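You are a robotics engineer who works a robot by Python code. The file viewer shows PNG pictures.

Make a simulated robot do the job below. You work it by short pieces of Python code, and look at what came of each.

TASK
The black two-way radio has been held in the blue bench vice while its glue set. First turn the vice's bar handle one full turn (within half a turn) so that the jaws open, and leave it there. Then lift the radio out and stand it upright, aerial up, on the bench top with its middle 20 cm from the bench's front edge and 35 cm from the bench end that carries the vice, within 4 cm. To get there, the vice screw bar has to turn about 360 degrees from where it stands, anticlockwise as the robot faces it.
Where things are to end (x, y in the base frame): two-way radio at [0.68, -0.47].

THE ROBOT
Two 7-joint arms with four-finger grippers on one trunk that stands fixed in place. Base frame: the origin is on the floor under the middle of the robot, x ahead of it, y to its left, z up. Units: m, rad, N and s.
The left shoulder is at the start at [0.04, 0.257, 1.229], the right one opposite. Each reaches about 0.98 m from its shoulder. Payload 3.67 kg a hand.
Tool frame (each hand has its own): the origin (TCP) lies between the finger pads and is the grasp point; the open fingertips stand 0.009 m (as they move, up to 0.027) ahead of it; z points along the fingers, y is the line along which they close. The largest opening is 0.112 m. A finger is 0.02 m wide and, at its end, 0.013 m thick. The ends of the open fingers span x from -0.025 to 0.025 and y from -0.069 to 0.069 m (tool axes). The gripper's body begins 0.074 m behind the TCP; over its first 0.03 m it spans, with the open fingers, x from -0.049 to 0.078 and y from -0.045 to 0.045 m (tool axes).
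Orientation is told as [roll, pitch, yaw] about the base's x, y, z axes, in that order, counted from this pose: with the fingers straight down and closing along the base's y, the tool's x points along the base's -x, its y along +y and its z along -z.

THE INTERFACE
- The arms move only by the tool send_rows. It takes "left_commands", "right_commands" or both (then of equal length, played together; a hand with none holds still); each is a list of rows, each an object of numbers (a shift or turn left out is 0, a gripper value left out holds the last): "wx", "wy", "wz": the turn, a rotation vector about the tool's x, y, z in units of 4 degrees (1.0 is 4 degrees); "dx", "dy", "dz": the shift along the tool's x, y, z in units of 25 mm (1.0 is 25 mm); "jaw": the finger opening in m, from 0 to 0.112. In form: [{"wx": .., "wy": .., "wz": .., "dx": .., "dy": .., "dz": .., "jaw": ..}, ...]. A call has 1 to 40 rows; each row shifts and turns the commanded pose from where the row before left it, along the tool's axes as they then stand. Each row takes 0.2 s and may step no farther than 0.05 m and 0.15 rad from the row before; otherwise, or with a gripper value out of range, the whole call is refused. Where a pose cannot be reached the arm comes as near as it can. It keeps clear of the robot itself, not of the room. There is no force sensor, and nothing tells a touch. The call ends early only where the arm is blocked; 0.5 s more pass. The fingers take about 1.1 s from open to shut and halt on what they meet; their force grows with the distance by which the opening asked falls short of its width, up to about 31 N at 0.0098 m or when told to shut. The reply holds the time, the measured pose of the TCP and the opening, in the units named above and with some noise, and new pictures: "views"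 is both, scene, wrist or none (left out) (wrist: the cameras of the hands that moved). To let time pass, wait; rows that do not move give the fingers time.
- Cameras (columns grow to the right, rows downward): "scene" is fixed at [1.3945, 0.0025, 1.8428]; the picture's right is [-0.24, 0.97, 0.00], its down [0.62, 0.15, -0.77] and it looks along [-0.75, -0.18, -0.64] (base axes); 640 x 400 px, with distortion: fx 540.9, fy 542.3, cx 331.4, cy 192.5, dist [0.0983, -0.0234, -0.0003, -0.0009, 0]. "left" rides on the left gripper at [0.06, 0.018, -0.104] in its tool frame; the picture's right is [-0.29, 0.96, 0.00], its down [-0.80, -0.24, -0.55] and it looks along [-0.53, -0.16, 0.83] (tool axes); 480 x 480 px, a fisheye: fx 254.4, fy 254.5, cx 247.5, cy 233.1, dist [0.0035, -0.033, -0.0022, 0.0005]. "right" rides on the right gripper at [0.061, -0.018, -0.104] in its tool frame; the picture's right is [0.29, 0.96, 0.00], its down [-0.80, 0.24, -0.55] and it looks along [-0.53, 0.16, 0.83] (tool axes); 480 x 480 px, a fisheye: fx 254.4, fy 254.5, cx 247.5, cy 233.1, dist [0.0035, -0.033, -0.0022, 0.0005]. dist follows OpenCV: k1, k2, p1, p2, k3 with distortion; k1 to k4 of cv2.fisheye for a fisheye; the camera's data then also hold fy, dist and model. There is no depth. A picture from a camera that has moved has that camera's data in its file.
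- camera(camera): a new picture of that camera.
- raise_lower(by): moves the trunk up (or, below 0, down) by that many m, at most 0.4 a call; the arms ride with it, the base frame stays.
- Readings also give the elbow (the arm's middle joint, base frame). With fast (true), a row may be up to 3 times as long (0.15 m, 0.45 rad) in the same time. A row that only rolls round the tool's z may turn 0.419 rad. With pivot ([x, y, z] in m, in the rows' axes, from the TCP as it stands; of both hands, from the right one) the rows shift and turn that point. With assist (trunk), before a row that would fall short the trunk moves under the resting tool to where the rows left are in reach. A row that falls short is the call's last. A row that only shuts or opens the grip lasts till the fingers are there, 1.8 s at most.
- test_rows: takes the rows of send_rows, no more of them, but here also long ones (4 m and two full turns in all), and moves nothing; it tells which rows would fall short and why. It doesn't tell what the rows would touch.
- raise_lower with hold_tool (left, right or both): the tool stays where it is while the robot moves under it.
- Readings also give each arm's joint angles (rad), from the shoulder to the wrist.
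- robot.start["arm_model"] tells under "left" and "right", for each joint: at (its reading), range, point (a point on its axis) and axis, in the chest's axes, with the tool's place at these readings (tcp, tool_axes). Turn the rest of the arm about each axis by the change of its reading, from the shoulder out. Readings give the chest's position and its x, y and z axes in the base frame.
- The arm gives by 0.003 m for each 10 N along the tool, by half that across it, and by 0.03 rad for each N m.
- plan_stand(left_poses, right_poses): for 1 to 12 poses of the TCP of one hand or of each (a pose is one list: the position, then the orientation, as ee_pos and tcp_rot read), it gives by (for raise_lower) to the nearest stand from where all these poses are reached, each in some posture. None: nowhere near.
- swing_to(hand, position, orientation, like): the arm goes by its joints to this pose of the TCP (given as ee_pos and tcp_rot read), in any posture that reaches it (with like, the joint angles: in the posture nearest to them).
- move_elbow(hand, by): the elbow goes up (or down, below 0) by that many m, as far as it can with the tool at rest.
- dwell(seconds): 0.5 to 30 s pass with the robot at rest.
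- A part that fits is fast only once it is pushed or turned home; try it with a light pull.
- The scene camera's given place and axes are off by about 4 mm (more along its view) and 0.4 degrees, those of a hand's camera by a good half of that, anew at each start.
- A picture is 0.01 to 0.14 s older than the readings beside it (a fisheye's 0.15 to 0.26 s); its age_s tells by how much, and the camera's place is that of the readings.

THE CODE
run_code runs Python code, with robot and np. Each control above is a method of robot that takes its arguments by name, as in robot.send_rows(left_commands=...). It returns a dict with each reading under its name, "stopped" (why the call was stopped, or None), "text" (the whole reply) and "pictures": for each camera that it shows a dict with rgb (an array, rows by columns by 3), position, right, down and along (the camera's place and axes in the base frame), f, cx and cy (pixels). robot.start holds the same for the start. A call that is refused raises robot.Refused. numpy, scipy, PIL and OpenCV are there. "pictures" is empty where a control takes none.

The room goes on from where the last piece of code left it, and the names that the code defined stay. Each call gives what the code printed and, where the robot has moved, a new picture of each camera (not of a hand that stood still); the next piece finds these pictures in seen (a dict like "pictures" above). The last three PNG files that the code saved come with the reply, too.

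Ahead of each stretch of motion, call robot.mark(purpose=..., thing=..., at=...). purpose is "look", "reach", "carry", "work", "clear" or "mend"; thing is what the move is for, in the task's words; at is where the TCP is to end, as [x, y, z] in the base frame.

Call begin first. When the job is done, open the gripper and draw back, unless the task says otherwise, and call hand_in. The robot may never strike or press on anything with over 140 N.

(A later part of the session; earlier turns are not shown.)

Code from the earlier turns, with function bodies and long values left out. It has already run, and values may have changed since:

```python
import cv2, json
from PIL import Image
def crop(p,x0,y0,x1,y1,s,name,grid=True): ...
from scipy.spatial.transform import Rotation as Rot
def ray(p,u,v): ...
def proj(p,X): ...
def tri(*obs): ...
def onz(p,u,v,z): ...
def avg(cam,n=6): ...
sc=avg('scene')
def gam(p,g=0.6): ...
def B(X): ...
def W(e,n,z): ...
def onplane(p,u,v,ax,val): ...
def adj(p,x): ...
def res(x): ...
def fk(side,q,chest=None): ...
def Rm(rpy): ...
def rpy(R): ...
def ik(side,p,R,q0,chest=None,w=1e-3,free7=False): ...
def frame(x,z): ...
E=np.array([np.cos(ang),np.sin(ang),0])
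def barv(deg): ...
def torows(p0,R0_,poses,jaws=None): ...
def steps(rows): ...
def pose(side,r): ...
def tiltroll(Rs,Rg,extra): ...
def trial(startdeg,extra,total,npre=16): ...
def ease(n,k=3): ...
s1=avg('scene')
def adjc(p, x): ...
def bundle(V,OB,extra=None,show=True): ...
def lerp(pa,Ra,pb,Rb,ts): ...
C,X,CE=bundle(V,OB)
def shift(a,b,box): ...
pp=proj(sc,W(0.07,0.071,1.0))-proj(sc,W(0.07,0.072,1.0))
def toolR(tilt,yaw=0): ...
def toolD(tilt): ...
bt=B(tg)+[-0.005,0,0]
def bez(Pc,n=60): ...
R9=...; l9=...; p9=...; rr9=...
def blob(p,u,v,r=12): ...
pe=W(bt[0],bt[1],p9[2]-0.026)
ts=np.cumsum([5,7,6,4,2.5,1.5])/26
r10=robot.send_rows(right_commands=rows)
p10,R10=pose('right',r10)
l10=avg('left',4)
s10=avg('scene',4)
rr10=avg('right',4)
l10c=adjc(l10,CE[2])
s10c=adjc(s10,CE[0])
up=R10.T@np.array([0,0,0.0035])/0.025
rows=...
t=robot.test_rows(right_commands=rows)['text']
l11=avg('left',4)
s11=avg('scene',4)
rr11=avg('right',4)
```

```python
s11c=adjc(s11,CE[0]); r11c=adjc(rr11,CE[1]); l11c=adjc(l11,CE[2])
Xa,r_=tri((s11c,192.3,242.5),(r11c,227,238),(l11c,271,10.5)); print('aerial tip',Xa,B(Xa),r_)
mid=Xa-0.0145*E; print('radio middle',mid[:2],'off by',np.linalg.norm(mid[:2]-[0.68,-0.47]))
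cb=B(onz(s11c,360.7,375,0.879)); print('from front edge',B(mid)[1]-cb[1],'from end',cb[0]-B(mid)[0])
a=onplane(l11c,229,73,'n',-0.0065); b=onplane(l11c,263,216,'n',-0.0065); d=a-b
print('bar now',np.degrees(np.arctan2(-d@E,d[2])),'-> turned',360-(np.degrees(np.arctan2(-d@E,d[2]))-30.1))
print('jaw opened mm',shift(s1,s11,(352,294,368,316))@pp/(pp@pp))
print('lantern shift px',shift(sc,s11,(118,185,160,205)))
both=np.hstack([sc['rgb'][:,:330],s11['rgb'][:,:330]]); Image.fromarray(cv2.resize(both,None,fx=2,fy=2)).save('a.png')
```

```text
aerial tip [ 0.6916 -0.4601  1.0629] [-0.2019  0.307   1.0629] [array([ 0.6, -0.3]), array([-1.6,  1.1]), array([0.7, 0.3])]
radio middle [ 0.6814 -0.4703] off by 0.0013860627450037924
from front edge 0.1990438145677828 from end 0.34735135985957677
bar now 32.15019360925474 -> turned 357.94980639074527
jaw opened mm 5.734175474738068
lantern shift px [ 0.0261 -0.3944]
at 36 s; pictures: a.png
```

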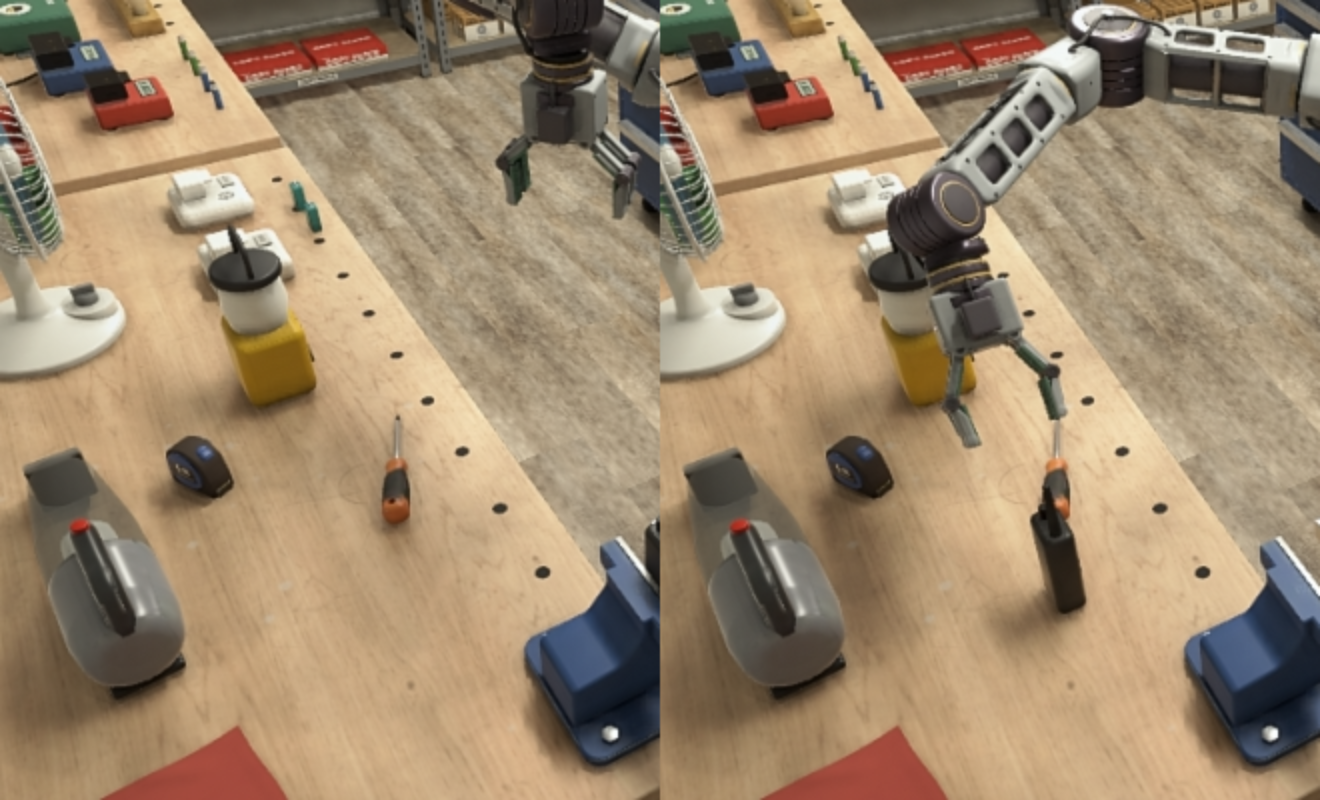

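Request:
hand_in()

```text
Handed in.
```

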